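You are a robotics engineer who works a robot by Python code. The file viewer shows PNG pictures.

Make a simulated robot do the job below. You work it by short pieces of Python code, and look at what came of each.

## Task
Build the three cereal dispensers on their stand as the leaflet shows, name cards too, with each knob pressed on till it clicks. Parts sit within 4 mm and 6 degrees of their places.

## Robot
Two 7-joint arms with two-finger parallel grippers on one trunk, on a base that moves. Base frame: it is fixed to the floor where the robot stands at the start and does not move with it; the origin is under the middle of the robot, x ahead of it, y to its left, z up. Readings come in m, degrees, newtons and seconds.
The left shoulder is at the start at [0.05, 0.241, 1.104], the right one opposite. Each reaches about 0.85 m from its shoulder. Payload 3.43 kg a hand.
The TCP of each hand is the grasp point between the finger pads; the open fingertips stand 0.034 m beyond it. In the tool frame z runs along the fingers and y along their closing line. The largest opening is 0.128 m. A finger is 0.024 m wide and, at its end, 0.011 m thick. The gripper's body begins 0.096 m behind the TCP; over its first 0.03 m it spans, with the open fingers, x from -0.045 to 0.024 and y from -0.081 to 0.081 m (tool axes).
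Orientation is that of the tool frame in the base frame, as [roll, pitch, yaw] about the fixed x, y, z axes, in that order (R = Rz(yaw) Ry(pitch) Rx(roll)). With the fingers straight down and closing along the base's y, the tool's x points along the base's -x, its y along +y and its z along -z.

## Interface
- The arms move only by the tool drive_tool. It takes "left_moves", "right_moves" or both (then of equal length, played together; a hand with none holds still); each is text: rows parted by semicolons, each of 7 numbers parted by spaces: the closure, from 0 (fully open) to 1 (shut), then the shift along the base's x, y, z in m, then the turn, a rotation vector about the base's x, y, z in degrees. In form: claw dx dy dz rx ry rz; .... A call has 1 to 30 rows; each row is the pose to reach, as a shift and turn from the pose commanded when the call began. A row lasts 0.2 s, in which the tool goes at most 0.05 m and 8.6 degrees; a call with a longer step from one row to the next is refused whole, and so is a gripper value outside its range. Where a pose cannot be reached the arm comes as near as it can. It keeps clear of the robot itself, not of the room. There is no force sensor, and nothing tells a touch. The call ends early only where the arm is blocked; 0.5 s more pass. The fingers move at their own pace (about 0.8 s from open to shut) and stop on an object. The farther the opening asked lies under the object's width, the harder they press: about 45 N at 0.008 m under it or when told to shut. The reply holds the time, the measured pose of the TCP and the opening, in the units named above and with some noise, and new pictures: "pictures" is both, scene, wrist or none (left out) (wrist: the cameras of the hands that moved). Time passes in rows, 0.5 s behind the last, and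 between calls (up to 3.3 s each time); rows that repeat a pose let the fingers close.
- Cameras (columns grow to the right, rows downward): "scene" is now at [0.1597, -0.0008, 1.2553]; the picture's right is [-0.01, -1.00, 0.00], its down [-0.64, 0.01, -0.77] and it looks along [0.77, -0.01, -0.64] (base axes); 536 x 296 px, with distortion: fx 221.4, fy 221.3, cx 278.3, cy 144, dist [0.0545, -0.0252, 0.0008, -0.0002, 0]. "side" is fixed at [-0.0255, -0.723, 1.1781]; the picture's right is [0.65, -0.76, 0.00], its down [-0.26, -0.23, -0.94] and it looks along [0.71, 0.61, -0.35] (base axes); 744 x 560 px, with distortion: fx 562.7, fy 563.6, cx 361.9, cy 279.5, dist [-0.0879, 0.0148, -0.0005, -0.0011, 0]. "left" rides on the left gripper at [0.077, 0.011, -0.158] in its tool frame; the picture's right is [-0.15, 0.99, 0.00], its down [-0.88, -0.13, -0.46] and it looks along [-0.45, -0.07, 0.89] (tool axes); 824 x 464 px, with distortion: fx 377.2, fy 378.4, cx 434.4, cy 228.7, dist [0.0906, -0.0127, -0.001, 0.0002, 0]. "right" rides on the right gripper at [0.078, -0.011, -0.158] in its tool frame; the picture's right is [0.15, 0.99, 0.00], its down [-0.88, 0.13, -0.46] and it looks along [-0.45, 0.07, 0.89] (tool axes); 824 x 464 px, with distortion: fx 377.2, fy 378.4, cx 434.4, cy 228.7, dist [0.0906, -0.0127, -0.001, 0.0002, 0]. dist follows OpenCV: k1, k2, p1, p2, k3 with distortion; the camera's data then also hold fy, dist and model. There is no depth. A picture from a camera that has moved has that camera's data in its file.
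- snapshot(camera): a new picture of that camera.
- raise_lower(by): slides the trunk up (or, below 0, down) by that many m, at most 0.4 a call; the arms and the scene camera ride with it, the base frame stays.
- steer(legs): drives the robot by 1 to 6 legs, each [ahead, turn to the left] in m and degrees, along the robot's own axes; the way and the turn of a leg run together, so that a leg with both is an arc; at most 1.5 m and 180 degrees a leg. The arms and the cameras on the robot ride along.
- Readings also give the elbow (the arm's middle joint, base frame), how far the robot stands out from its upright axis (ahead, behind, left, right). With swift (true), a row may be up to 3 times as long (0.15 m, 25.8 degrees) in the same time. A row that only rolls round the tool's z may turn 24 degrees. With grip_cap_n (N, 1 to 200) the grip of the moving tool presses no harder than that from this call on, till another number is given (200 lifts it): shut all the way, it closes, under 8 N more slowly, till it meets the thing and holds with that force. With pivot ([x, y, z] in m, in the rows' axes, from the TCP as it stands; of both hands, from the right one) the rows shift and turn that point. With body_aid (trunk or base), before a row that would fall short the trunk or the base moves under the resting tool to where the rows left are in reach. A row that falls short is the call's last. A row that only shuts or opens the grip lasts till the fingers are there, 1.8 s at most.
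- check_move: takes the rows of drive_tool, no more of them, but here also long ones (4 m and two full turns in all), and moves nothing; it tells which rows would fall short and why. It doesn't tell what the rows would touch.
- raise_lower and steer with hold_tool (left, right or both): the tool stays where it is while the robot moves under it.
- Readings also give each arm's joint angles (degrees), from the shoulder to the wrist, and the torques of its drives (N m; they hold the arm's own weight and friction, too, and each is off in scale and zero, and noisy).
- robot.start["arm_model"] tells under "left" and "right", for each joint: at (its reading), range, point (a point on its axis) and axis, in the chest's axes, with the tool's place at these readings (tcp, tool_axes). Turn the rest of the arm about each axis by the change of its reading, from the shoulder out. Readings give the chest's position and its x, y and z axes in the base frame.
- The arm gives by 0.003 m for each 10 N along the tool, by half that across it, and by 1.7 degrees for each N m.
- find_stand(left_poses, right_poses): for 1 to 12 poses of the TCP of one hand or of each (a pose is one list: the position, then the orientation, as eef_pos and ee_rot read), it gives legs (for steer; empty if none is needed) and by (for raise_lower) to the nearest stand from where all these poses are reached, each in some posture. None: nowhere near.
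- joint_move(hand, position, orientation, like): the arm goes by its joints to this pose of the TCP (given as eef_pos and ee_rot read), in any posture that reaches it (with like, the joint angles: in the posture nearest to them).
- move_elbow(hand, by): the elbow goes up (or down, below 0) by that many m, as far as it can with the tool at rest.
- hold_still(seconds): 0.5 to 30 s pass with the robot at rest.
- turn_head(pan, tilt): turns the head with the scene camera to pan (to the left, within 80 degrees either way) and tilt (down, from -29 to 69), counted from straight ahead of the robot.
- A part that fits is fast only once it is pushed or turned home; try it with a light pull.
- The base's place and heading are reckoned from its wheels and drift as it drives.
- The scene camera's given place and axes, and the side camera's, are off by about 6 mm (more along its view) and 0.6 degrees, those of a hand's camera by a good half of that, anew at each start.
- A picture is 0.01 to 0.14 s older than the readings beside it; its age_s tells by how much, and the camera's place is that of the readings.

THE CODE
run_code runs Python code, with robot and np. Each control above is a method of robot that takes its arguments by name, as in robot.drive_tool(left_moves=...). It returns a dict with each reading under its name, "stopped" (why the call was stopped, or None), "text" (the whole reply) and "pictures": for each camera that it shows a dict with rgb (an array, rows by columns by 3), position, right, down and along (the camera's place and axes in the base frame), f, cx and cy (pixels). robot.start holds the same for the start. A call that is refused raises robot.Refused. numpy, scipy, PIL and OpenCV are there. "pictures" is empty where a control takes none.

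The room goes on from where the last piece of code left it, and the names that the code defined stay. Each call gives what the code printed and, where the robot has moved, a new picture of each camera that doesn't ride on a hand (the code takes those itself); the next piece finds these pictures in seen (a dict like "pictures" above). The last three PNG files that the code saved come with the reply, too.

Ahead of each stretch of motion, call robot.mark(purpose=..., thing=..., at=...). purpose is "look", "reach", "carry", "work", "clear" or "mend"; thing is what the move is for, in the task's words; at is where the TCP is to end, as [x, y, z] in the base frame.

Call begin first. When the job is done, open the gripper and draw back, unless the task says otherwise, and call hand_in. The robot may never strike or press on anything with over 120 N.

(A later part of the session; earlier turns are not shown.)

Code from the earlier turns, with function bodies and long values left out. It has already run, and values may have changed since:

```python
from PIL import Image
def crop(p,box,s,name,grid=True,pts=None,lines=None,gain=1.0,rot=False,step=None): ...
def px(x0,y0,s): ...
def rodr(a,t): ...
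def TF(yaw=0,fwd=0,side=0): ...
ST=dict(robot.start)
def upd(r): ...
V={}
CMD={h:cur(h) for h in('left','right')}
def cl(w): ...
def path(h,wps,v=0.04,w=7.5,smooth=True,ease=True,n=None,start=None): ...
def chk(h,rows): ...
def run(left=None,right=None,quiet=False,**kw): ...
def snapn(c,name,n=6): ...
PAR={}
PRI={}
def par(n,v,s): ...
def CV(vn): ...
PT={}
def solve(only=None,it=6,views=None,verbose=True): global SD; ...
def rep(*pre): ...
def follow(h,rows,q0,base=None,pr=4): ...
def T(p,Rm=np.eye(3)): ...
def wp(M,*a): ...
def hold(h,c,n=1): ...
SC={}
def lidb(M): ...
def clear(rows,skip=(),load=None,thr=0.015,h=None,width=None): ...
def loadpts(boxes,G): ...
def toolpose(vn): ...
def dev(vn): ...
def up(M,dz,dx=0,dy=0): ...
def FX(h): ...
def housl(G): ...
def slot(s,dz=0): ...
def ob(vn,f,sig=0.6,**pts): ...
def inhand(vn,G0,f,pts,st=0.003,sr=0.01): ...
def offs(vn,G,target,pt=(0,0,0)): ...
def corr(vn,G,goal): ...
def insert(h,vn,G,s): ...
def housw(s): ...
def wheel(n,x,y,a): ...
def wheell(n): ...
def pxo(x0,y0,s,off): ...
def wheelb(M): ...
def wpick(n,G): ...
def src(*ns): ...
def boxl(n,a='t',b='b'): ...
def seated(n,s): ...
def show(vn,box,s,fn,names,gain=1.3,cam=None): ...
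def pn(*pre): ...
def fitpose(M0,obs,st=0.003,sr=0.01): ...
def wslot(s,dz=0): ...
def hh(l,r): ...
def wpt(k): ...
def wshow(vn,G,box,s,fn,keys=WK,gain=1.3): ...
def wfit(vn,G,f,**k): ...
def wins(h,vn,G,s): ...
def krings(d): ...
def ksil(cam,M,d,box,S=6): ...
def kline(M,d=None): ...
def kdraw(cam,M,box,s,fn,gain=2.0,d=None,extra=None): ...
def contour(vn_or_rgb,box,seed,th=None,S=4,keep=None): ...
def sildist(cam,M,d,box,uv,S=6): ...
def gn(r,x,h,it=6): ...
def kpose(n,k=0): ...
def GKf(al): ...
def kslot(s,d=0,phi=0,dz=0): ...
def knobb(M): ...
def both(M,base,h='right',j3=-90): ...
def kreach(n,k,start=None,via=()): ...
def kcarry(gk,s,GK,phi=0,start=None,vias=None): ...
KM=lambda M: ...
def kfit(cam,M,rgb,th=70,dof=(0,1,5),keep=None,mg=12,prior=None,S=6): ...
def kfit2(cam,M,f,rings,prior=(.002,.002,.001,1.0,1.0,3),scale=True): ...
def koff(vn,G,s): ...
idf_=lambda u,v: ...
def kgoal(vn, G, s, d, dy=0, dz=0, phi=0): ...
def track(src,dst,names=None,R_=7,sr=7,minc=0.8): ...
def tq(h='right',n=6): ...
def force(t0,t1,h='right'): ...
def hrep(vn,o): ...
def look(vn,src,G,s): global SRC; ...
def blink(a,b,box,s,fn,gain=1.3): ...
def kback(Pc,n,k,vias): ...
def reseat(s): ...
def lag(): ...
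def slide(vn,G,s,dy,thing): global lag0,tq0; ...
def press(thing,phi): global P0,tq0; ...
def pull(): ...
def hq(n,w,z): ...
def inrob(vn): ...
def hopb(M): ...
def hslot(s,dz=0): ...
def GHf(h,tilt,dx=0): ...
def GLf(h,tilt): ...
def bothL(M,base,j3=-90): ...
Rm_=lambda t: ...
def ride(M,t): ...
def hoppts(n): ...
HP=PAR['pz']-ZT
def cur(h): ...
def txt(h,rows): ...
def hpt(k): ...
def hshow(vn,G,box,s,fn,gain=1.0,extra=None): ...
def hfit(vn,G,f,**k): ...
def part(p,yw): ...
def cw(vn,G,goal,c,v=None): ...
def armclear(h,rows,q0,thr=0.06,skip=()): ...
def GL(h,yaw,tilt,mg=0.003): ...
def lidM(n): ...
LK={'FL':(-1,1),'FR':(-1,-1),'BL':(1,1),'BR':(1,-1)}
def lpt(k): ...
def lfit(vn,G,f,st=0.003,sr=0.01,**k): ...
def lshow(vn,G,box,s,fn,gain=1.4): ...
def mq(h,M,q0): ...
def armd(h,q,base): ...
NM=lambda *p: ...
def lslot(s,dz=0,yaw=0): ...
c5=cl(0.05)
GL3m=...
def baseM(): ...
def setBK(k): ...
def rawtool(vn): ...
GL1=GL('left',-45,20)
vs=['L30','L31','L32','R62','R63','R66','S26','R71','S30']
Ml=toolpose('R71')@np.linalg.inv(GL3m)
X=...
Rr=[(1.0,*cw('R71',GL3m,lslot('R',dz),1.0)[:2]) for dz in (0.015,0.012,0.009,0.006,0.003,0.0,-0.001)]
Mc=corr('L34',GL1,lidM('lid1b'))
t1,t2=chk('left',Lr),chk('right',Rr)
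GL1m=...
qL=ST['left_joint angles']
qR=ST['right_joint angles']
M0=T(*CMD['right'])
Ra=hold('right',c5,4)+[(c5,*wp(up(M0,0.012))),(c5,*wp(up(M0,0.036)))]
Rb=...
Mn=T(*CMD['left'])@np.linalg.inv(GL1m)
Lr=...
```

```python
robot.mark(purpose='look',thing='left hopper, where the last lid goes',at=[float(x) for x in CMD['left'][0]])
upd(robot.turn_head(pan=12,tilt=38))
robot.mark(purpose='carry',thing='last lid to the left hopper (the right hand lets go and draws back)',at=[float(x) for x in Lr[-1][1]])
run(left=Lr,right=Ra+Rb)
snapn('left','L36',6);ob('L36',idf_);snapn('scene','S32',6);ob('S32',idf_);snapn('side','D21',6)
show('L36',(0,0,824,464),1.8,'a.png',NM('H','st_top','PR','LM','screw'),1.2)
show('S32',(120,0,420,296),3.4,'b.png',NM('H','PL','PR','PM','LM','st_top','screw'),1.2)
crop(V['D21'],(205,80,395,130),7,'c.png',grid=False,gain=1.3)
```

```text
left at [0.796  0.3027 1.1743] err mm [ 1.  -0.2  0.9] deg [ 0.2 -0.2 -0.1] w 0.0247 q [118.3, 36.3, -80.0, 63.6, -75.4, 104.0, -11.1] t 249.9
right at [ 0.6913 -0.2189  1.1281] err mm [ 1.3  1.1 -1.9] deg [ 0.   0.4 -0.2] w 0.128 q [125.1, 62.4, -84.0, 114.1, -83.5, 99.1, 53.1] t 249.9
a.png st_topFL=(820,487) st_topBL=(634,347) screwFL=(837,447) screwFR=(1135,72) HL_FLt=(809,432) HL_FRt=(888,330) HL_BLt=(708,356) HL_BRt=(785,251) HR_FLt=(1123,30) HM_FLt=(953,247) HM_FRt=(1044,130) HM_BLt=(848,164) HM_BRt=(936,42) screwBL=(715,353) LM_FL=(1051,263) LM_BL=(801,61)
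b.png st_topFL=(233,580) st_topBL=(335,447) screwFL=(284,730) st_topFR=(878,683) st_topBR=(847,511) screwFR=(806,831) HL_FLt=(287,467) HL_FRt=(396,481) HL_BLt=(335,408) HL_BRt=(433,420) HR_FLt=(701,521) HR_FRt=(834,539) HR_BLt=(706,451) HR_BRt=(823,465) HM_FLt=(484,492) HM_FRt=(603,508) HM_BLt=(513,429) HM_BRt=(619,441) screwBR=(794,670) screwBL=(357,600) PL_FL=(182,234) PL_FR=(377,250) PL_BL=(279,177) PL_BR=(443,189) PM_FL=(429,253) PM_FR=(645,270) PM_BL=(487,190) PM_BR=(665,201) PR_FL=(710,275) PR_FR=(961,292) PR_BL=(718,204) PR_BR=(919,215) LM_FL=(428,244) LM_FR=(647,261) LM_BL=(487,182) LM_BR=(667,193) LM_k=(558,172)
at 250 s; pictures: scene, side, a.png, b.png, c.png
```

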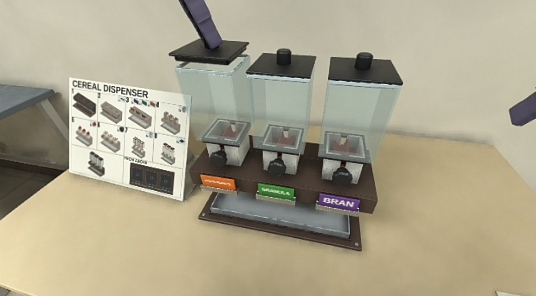

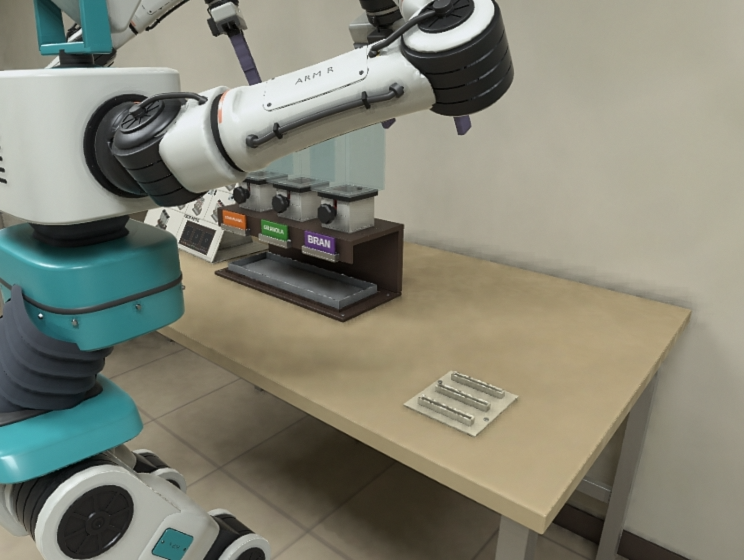

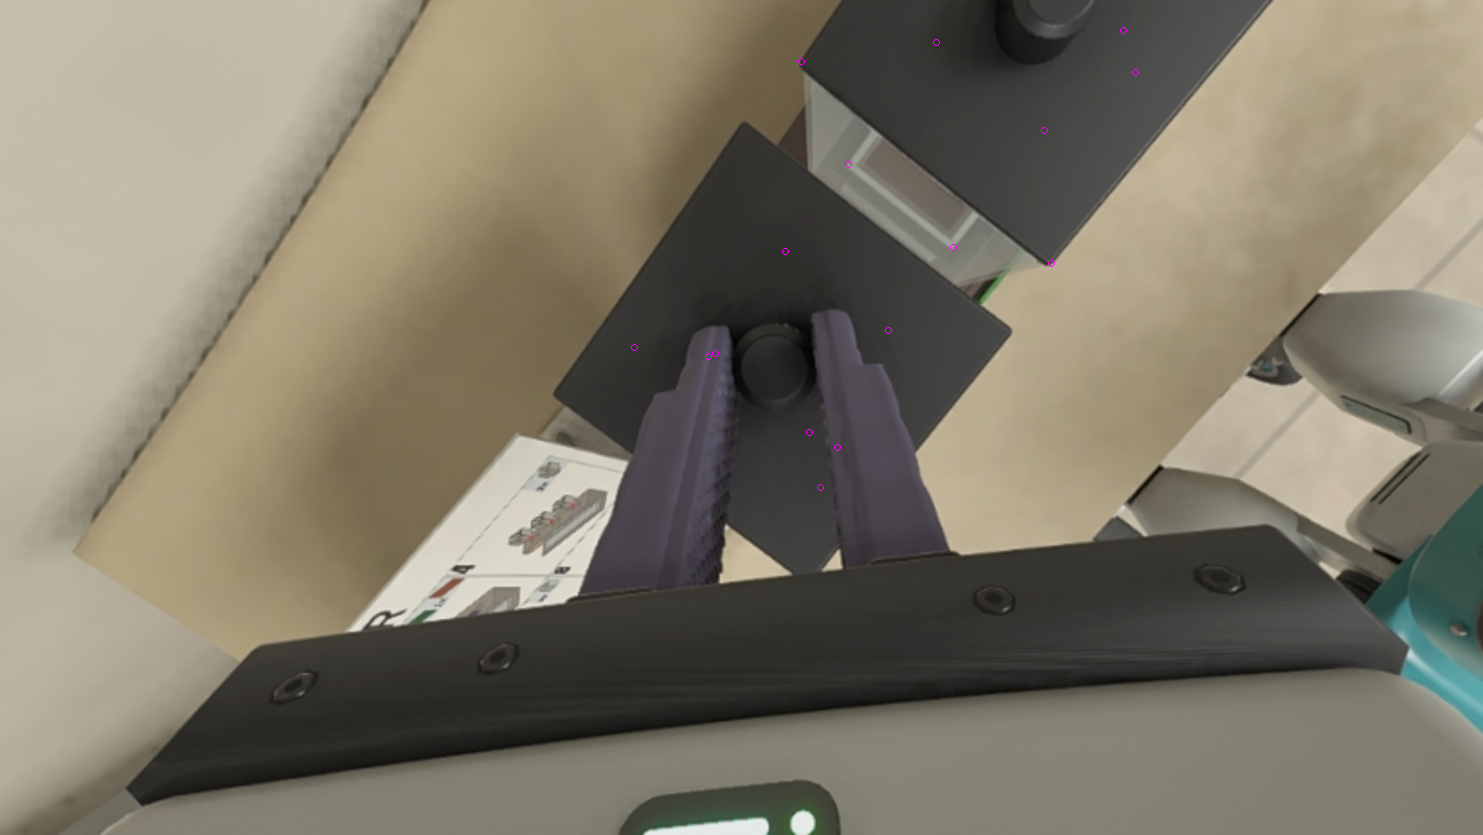

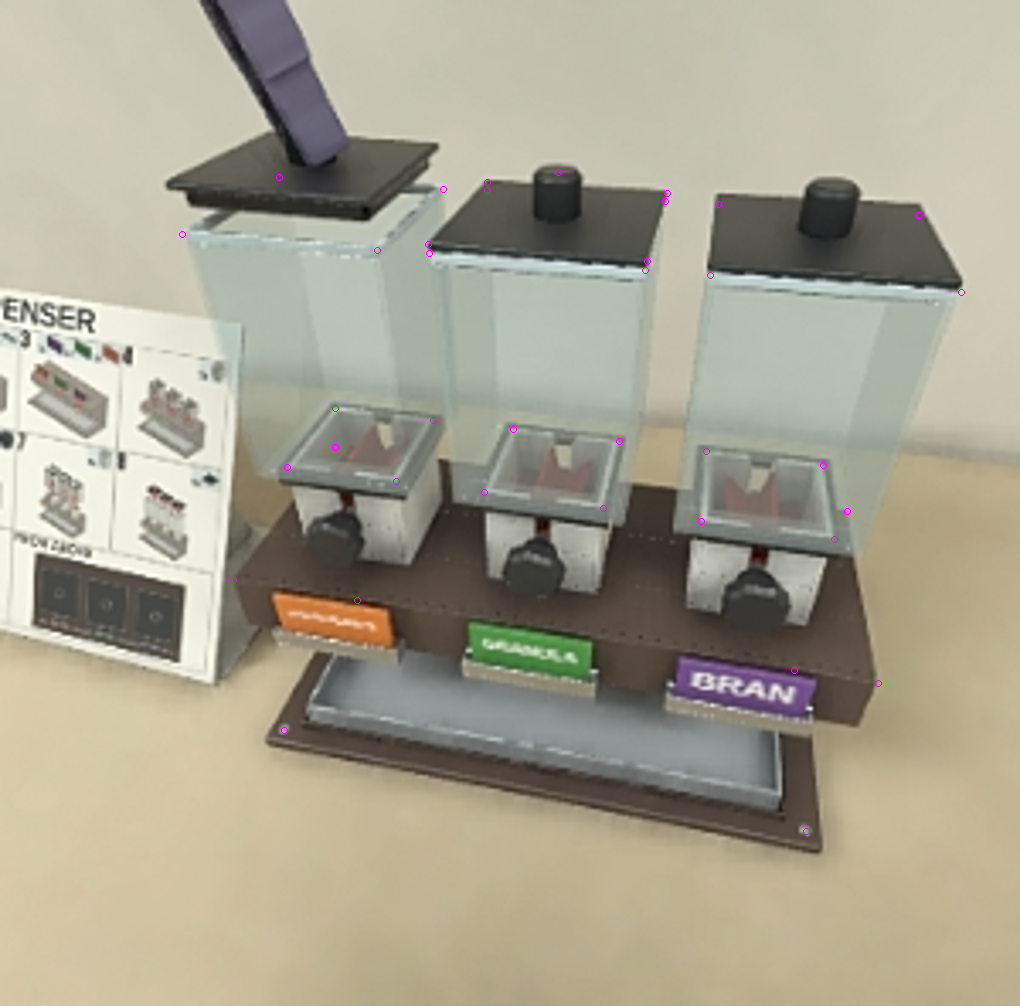

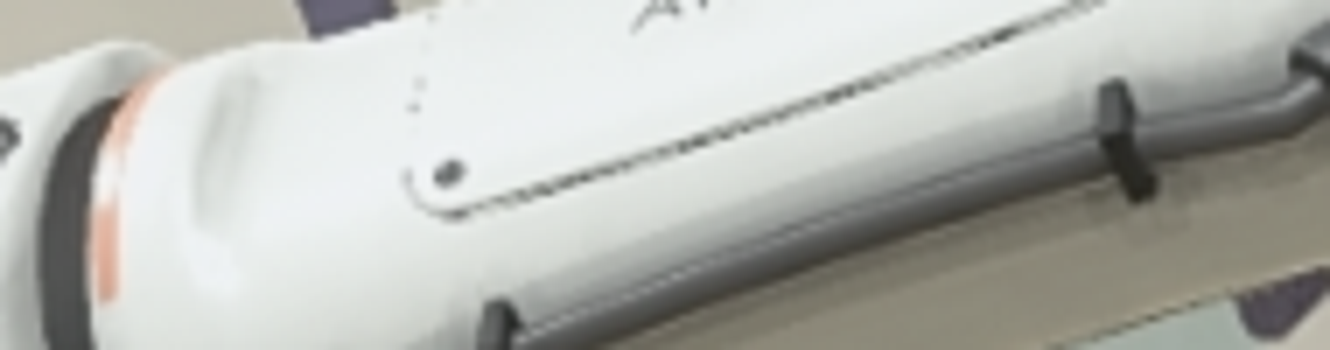

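```python
show('L36',(420,0,720,200),4.6,'a.png',NM('HM_FL','HM_BL','LM'),1.3)
lshow('L36',GL1m,(240,0,660,380),2.6,'b.png')
show('S32',(155,30,335,100),8,'c.png',NM('PL','PM','LM'),1.3)
```

```text
a.png HM_FLt=(504,632) HM_BLt=(237,420) LM_FL=(756,674) LM_BL=(117,157)
b.png FL=(544,843) FR=(839,478) BL=(174,569) BR=(451,173) k=(494,531)
c.png PL_FL=(148,311) PL_FR=(609,350) PL_BL=(378,177) PL_BR=(762,204) PM_FL=(729,356) PM_FR=(1238,397) PM_BL=(866,207) PM_BR=(1285,234) LM_FL=(727,334) LM_FR=(1244,375) LM_BL=(866,188) LM_BR=(1291,214) LM_k=(1033,165)
at 250 s; pictures: a.png, b.png, c.png
```

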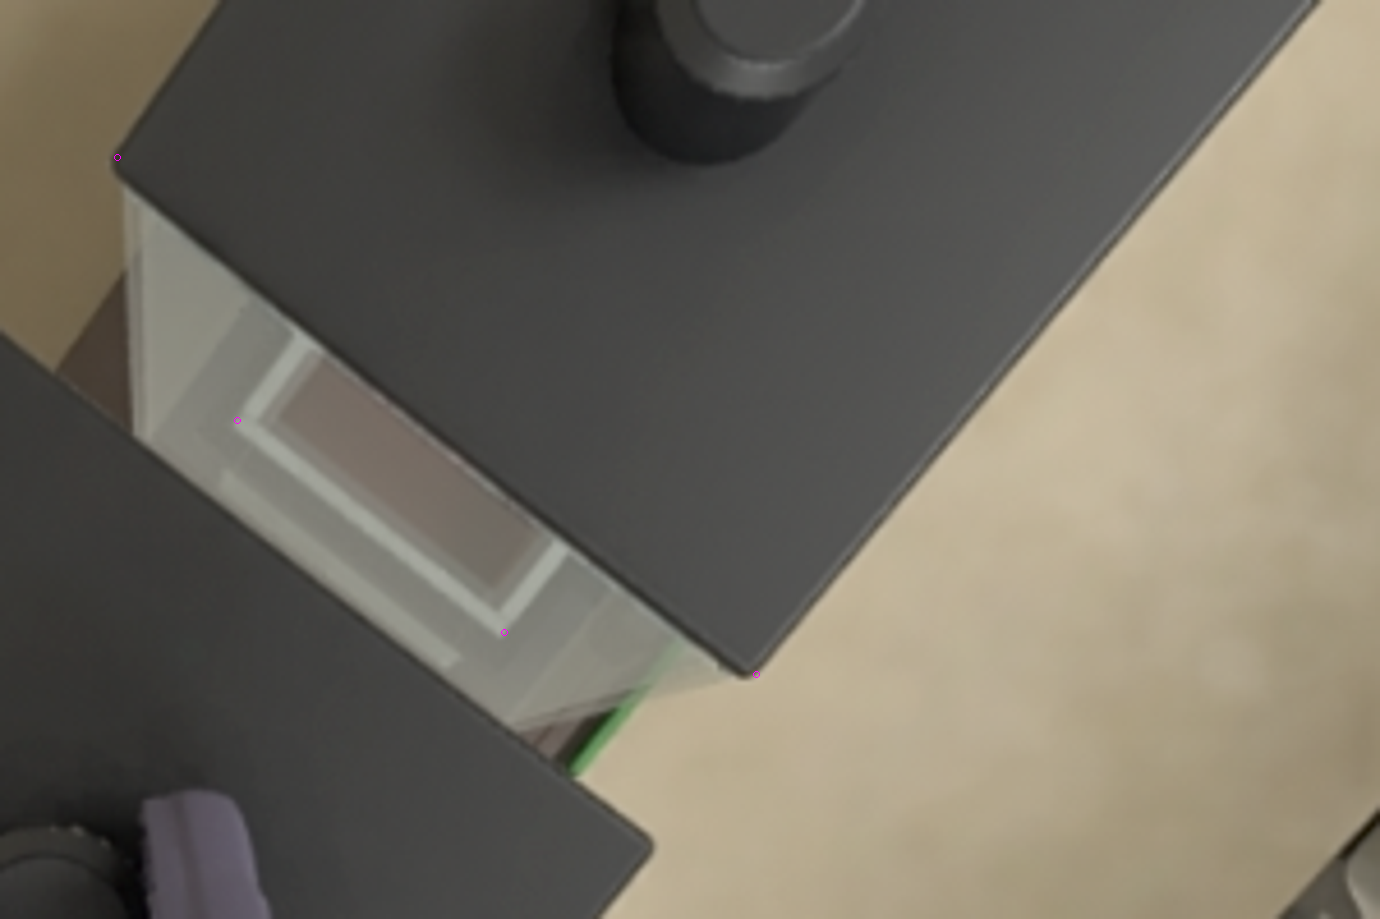

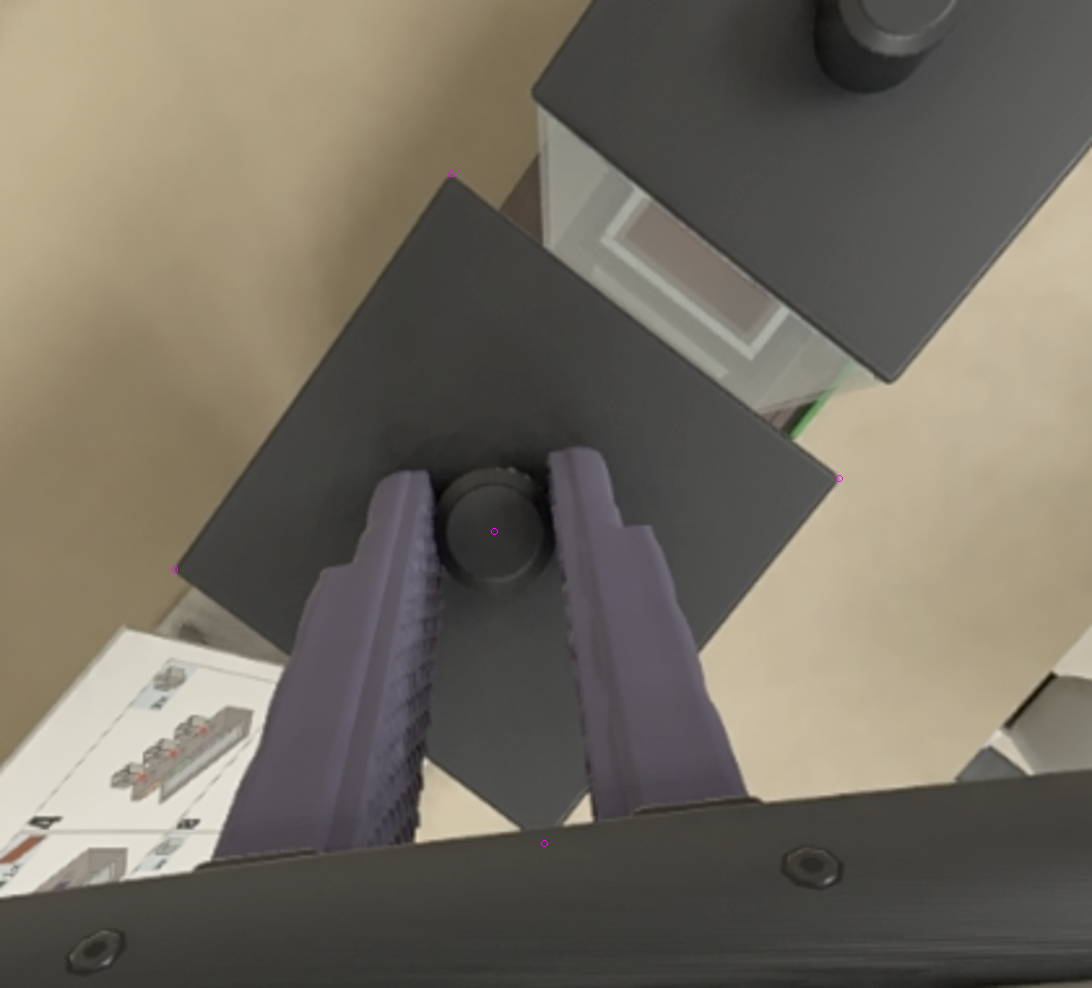

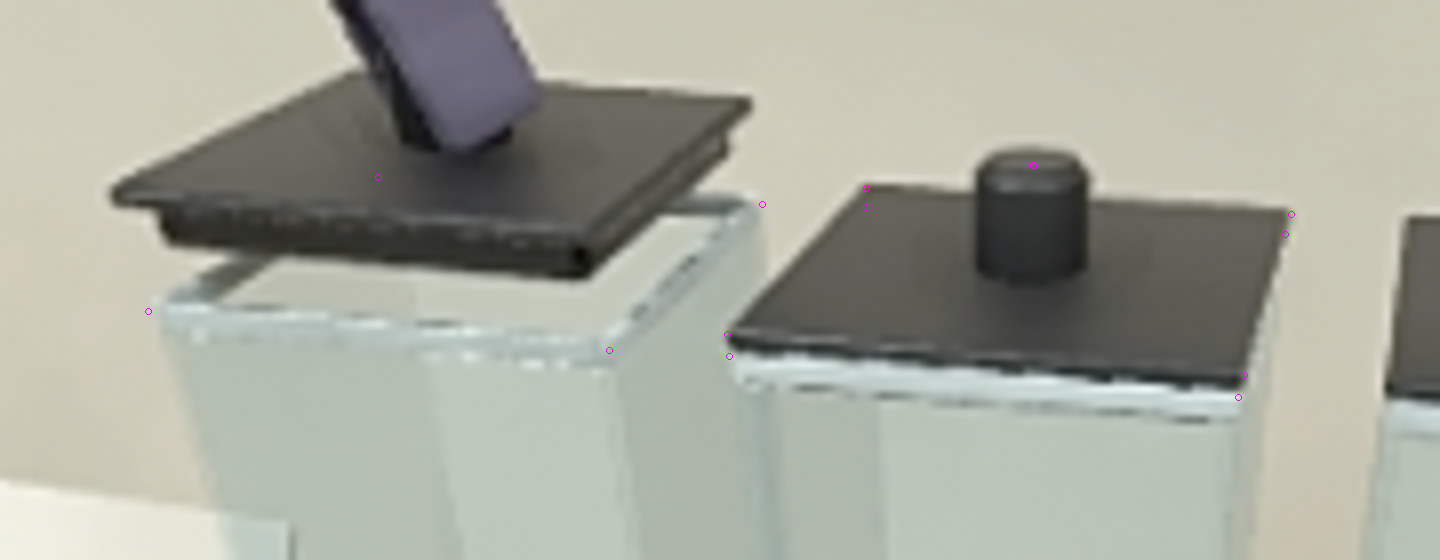

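```python
ob('L36',px(420,0,4.6),0.5,LM_BL=(112,158),LM_FL=(753,674),HM_BLt=(236,421),HM_FLt=(503,634))
ob('S32',px(155,30,8),0.4,PL_FL=(151,308),PL_FR=(608,346),PL_BR=(759,200),LM_FL=(725,333),LM_FR=(1243,372),LM_BL=(864,183),LM_BR=(1291,210),LM_k=(1033,161))
ob('S32',px(120,0,3.4),0.6,screwFL=(284,730),screwFR=(805,831),st_topFR=(877,682),HR_FLt=(701,521),HR_FRt=(833,539),HM_FLt=(484,492),HM_FRt=(603,508))
solve(only=['L36','S32'],views=['L36','S32']);dev('L36');offs('L36',GL1m,lslot('L'))
Ml=toolpose('L36')@np.linalg.inv(GL1m)
X=[(Ml@[a*PAR['lw'],b*PAR['lw'],z,1])[:3] for a in(-1,1) for b in(-1,1) for z in(0,-.004)]+[(Ml@[a*.0475,b*.0475,-.012,1])[:3] for a in(-1,1) for b in(-1,1)]+[PT['PL_'+k](PAR) for k in LK]
crop(CV('S32'),(160,30,260,85),13,'a.png',pts=X,grid=False,gain=1.4)
```

```text
L36 rms 0.34 []
S32 rms 0.42 []
true - commanded mm [0.1 0.6 0.4] deg [ 0.27 -0.13 -0.03]
L36 part point in target frame mm [ 0.2  0.8 20.4] deg [ 0.27 -0.14 -0.03]
at 250 s; pictures: a.png
```

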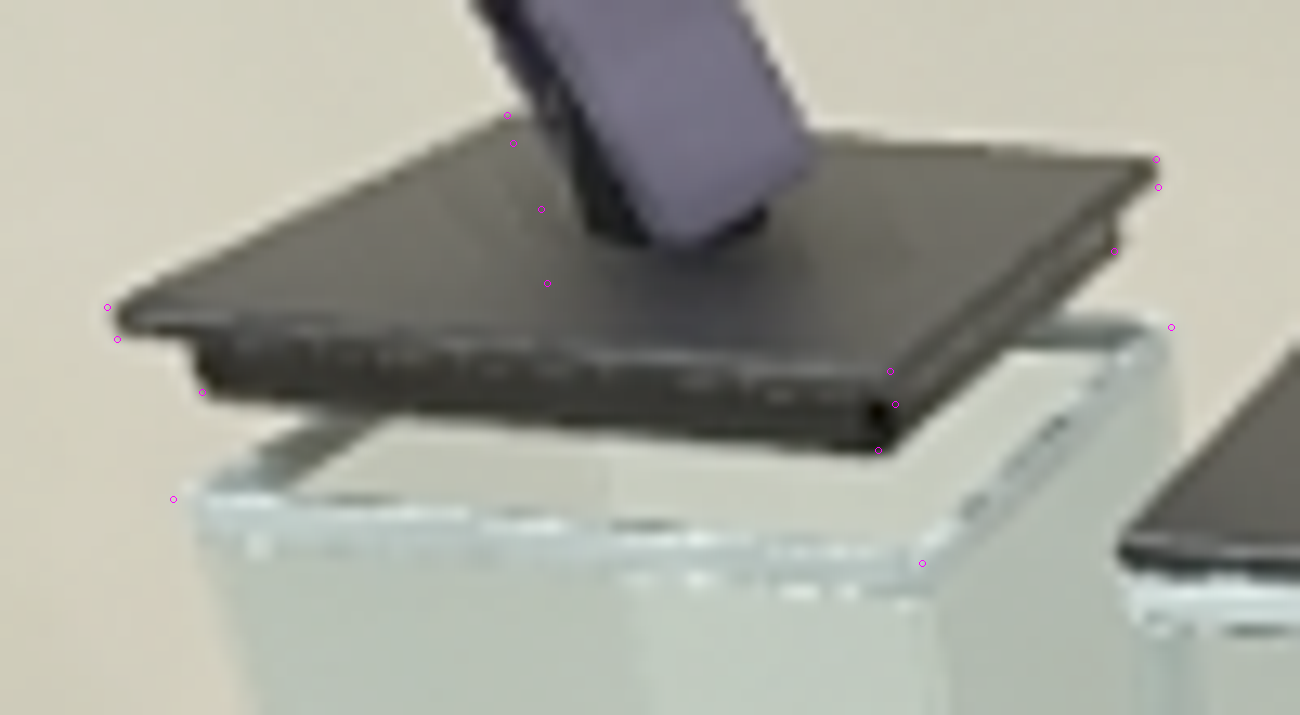

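```python
Lr=[(1.0,*cw('L36',GL1m,lslot('L',dz),1.0)[:2]) for dz in (0.016,0.012,0.009,0.006,0.003,0.0,-0.0008)]
t1=chk('left',Lr);print(t1)
if 'every' in t1:
    tq0=list(ST['left_joint torques'])
    robot.mark(purpose='carry',thing='last lid onto the left hopper',at=[float(x) for x in Lr[-1][1]])
    run(left=Lr)
    print(force(tq0,ST['left_joint torques'],'left'))
snapn('left','L37',6);ob('L37',idf_);snapn('scene','S33',6);ob('S33',idf_)
lshow('L37',GL1m,(240,0,660,380),2.6,'b.png')
crop(V['S33'],(160,30,410,100),5.6,'a.png',grid=False,gain=1.4)
```

```text
every row is in reach
left at [0.7962 0.3023 1.155 ] err mm [ 1.3 -0.   2.8] deg [ 0.2 -0.2 -0.1] w 0.0247 q [117.3, 38.6, -81.9, 67.7, -74.1, 101.0, -10.0] t 251.6
[ 1.  -1.5 -6.3]
b.png FL=(544,843) FR=(839,478) BL=(174,569) BR=(451,173) k=(494,531)
at 252 s; pictures: scene, side, S33.png, b.png, a.png
```

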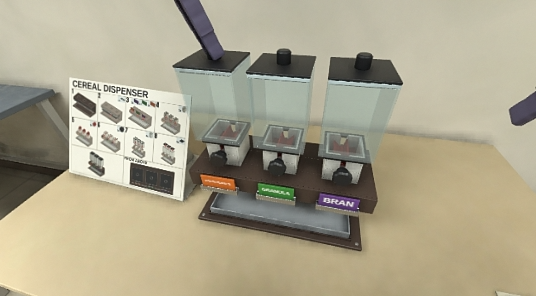

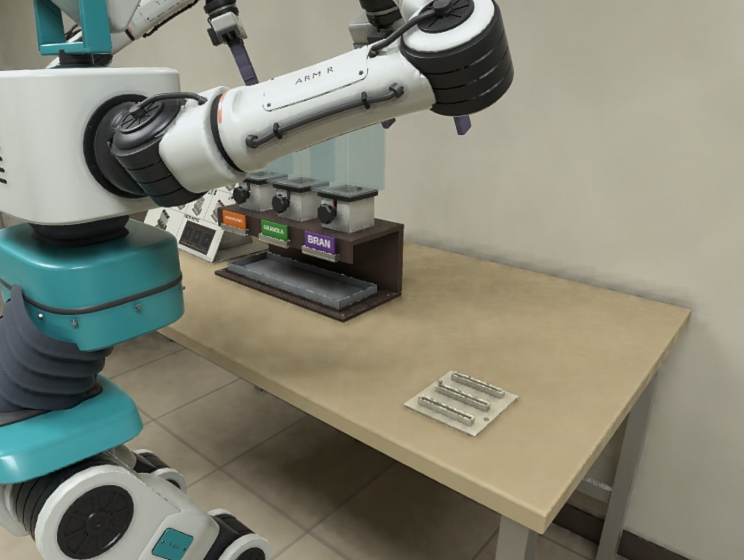

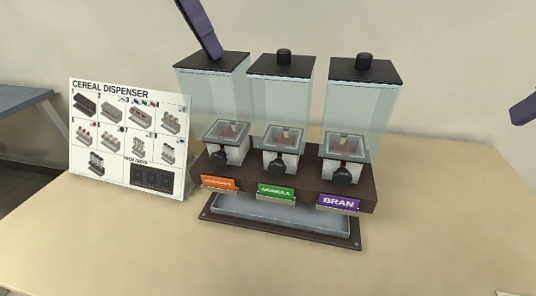

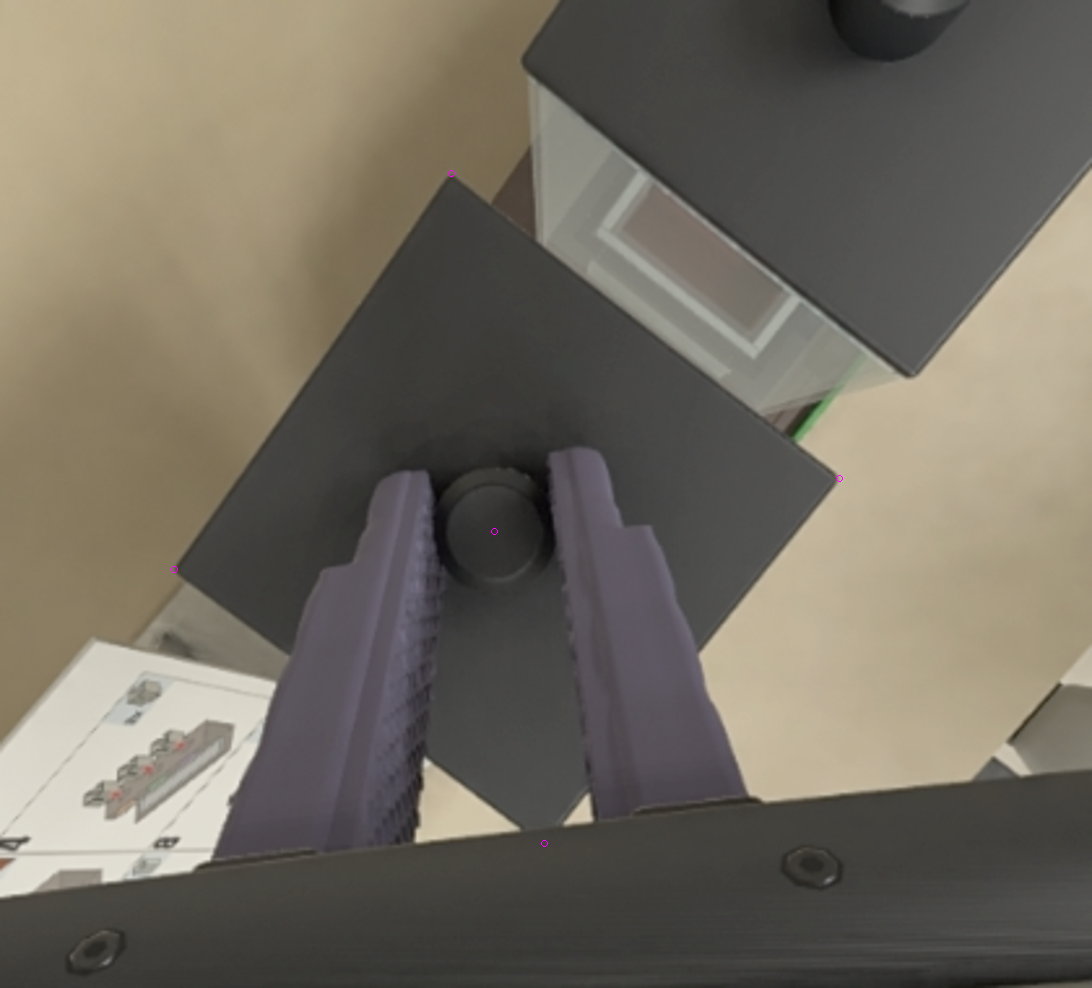

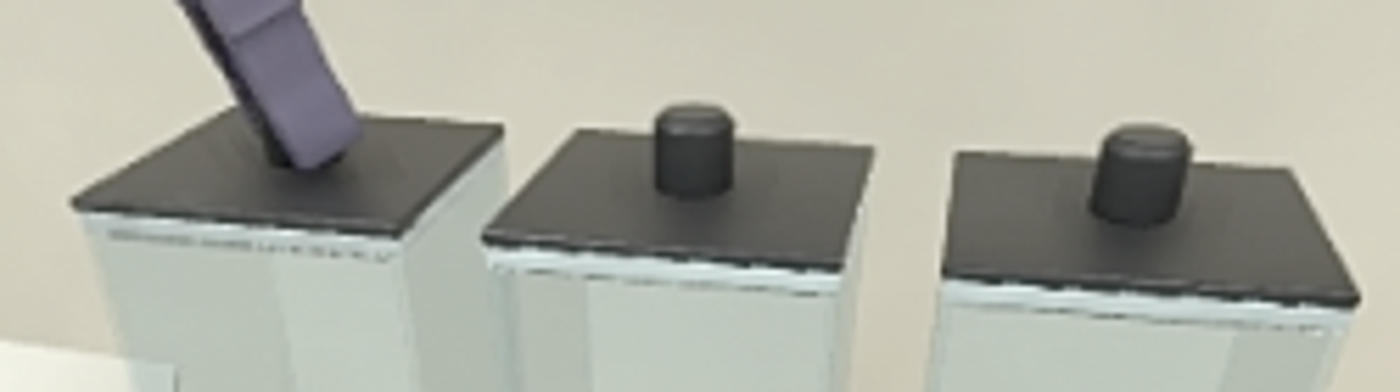

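```python
SC['lid1']=lidb(lslot('L'))
qL=ST['left_joint angles'];M0=T(*CMD['left'])
La=[(c5,*wp(M0))]*2+[(c5,*wp(up(M0,0.013))),(c5,*wp(up(M0,0.038)))]
Lb=path('left',[wp(T([0.73,0.36,1.192],TF(-42,23)@FX('left')[:3,:3]),0.3),wp(T([0.64,0.44,1.15],TF(-38,27)@FX('left')[:3,:3]),0.0)],start=La[-1])
t1=chk('left',La+Lb);print(t1);clear(La[2:]+Lb,thr=0.04);armclear('left',La+Lb,qL,thr=0.08)
if 'every' in t1:
    robot.mark(purpose='clear',thing='last lid on the left hopper',at=[float(x) for x in Lb[-1][1]])
    run(left=La+Lb)
snapn('scene','S34',10);ob('S34',idf_);snapn('side','D22',8);snapn('left','L38',6);ob('L38',idf_);snapn('right','R73',6);ob('R73',idf_)
crop(V['S34'],(160,35,420,260),4.6,'a.png',grid=False,gain=1.3)
crop(V['D22'],(200,150,420,330),5.6,'b.png',grid=False,gain=1.3)
crop(V['L38'],(0,0,824,464),1.7,'c.png',grid=False,gain=1.2)
```

```text
every row is in reach
clear: fing-hop1 17.6@0.0, fing-lid1 6.1@0.0
arm: clear end q [131.  76. -86.  99. -66. 104.  -6.]
left at [0.6404 0.4405 1.1491] err mm [ 0.4  0.5 -0.9] deg [ 0.1 -0.2 -0.1] w 0.1276 q [120.5, 76.6, -73.8, 100.0, -67.8, 106.2, -5.2] t 254.9
at 255 s; pictures: scene, side, a.png, b.png, c.png
```

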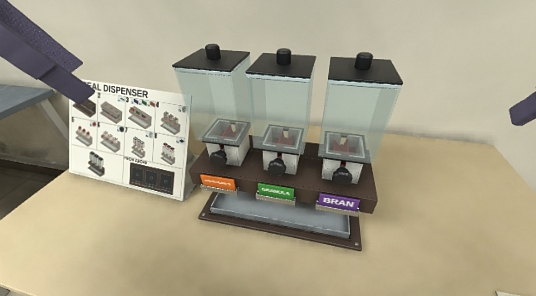

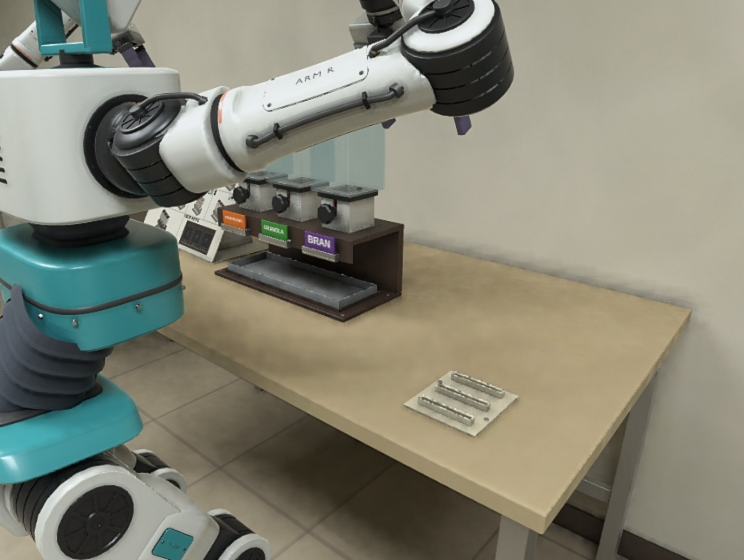

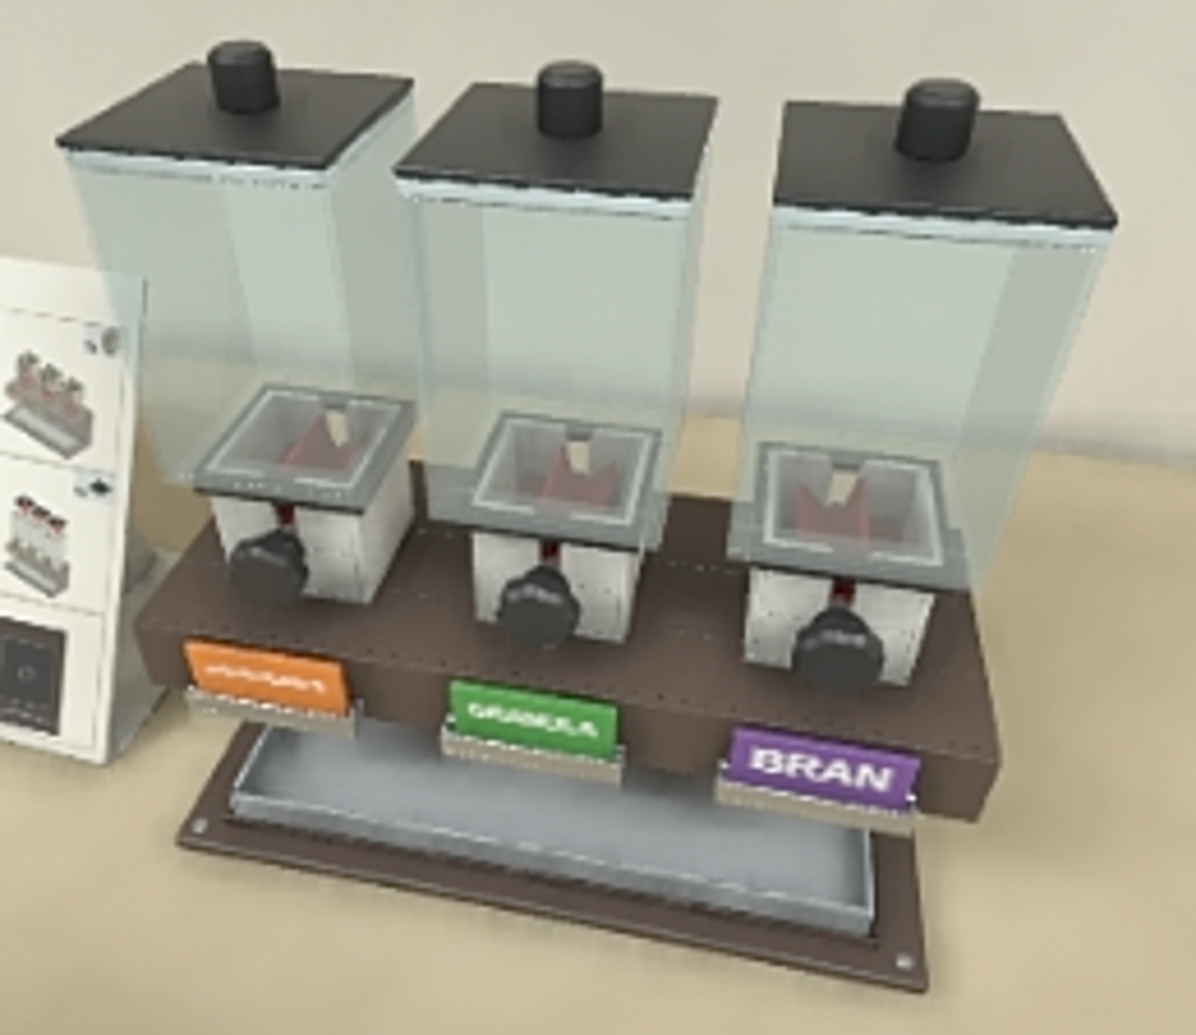

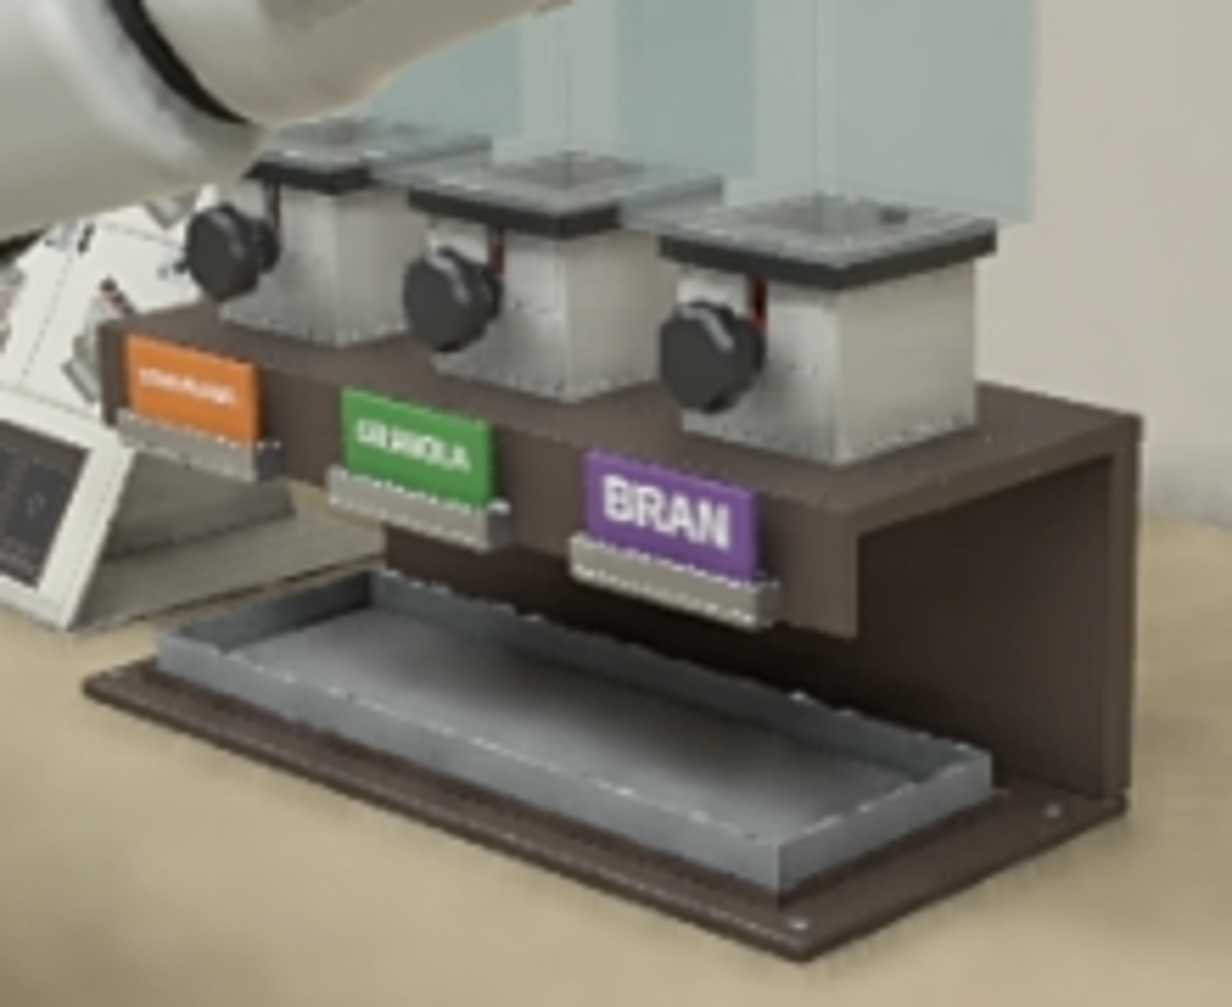

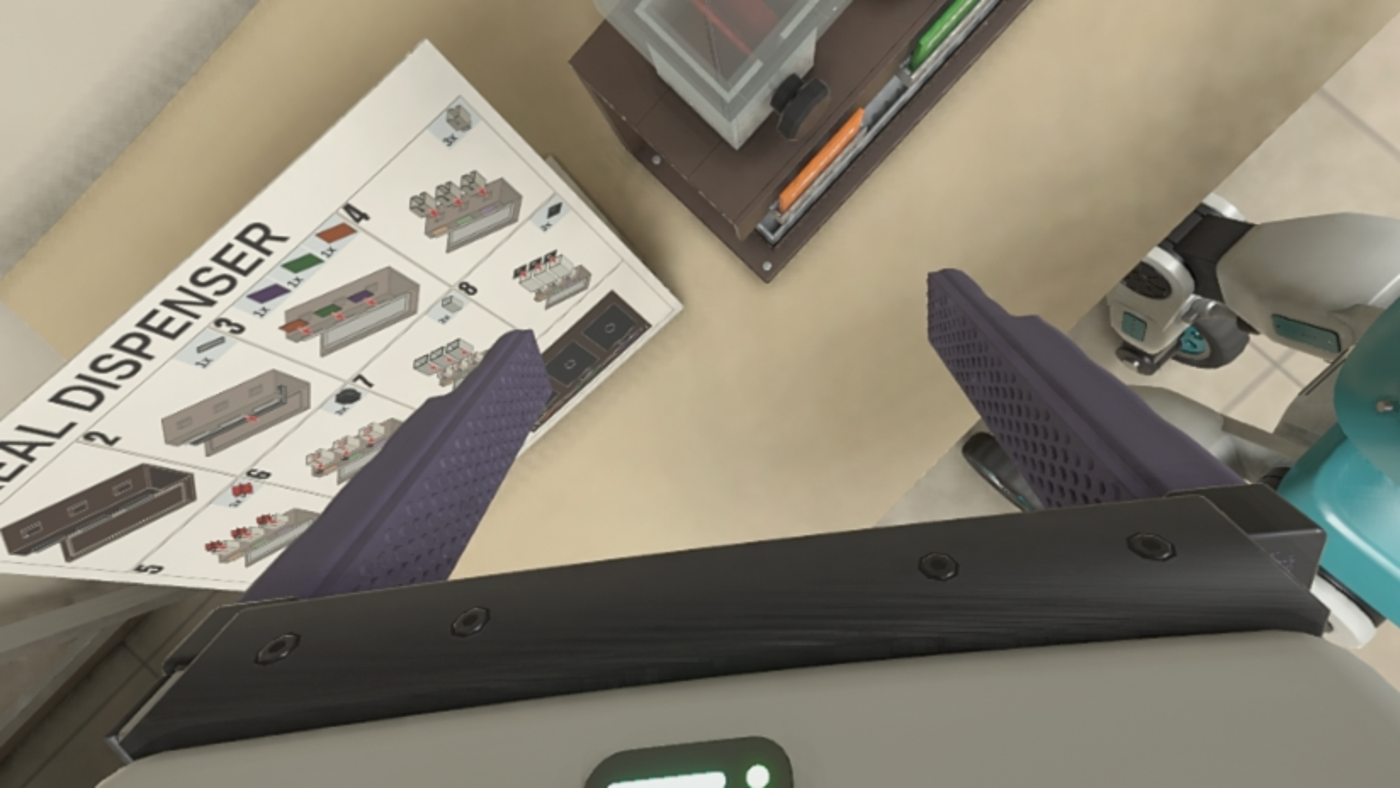

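```python
for s in 'LR':
    n='L'+s if s=='R' else 'LL'
    for k in LK: PT[f'{n}_{k}']=(lambda g,k=k,n=n:np.array([g[n+'.x'],g[n+'.y'],g[n+'.z']])+rodr((0,0,1),g[n+'.a'])@np.array([LK[k][0]*g['lw'],LK[k][1]*g['lw'],0]))
    par(n+'.x',PAR[f'P{s}.x'],0.004);par(n+'.y',PAR[f'P{s}.y'],0.004);par(n+'.z',PAR[f'P{s}.z']+0.004,0.004);par(n+'.a',0,0.05)
ob('S34',px(160,35,4.6),0.5,LL_FL=(56,139),LL_FR=(327,160),LL_BL=(192,62),LL_BR=(413,78),LM_FL=(395,169),LM_FR=(692,192),LM_BL=(474,83),LM_BR=(718,98),LR_FL=(775,197),LR_FR=(1117,219),LR_BL=(786,101),LR_BR=(1059,115),screwFL=(199,825),screwFR=(905,962),st_topFR=(1002,762),st_topFL=(133,624))
solve(only=['S34','LL','LR'],views=['S34']);rep('LL','LM','LR')
for s in 'LMR': print(s,(hslot(s)[:3,3]*1e3).round(1),'nominal lid top',round((hslot(s)[2,3]+HP+0.004)*1e3,1))
a=V['D15']['rgb'][190:325,205:410].astype(float);b=V['D22']['rgb'][190:325,205:410].astype(float)
import cv2
for nm,(x0,y0,x1,y1) in dict(tray=(280,270,380,312),bran=(300,228,340,260),gran=(258,217,292,248),knobR=(316,203,338,226),knobM=(270,194,291,214)).items():
    A=cv2.cvtColor(V['D15']['rgb'],cv2.COLOR_RGB2GRAY)[y0:y1,x0:x1].astype(np.float32);B=cv2.cvtColor(V['D22']['rgb'],cv2.COLOR_RGB2GRAY)[y0:y1,x0:x1].astype(np.float32)
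    try:
        cc,Wm=cv2.findTransformECC(A,B,np.eye(2,3,dtype=np.float32),cv2.MOTION_TRANSLATION,(3,100,1e-6),None,1);print(nm,'shift px',Wm[:,2].round(2),'corr %.2f'%cc)
    except Exception as e: print(nm,'no fit')
Image.fromarray(np.vstack([a,b]).astype(np.uint8)).resize((205*4,270*4),Image.BICUBIC).save('a.png')
print(ST['left_grip_width'],ST['right_grip_width'])
```

```text
S34 rms 0.41 []
LL .x=801.35(2.39) .y=296.89(1.39) .z=1116.54(0.98) .a=0.57(0.49)
LM .x=801.53(0.00) .y=163.45(0.00) .z=1115.83(0.00) .a=-0.18(0.00)
LR .x=802.99(2.26) .y=28.96(0.66) .z=1115.77(0.92) .a=0.06(0.42)
L [800.3 296.9 942.3] nominal lid top 1114.4
M [800.7 162.6 942.3] nominal lid top 1114.4
R [801.   27.7 942.3] nominal lid top 1114.4
tray shift px [-0.11  0.03] corr 0.93
bran shift px [-0.04 -0.08] corr 0.97
gran shift px [-0.   -0.16] corr 0.94
knobR shift px [ 0.05 -0.21] corr 0.91
knobM shift px [-0.08 -0.23] corr 0.89
0.1276 0.128
at 255 s; pictures: a.png
```

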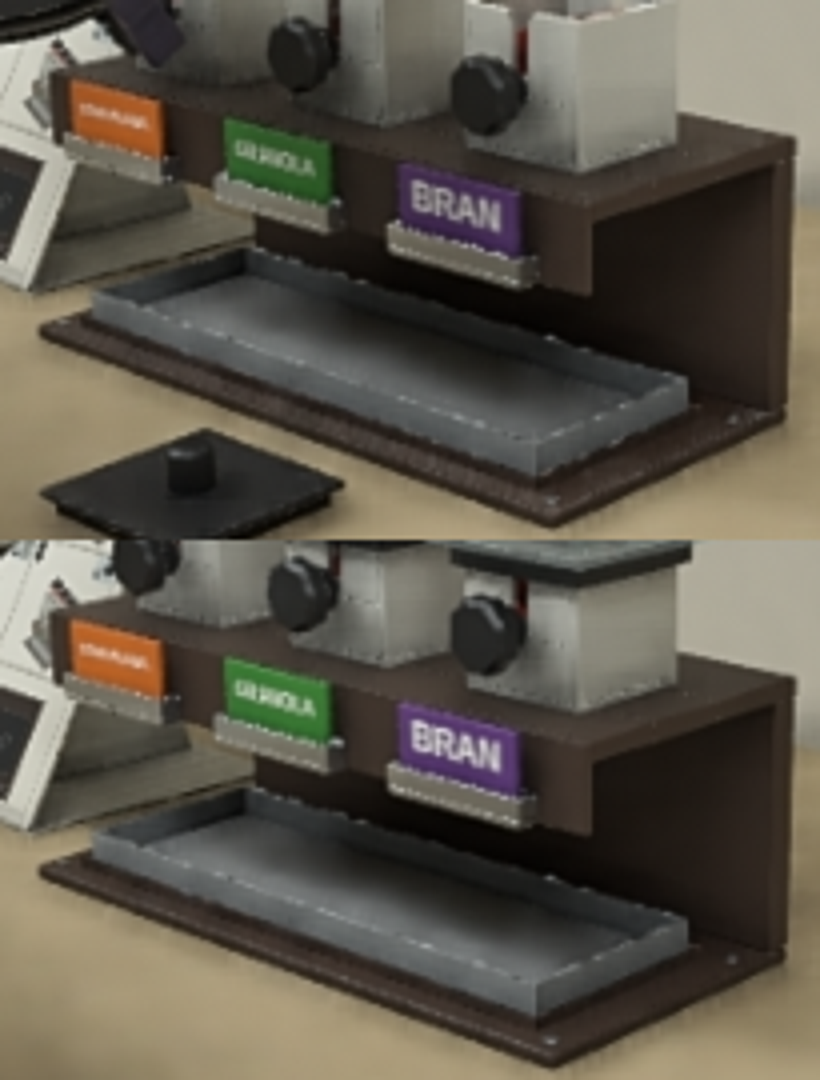

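Request:
hand_in()

```text
Handed in.
```

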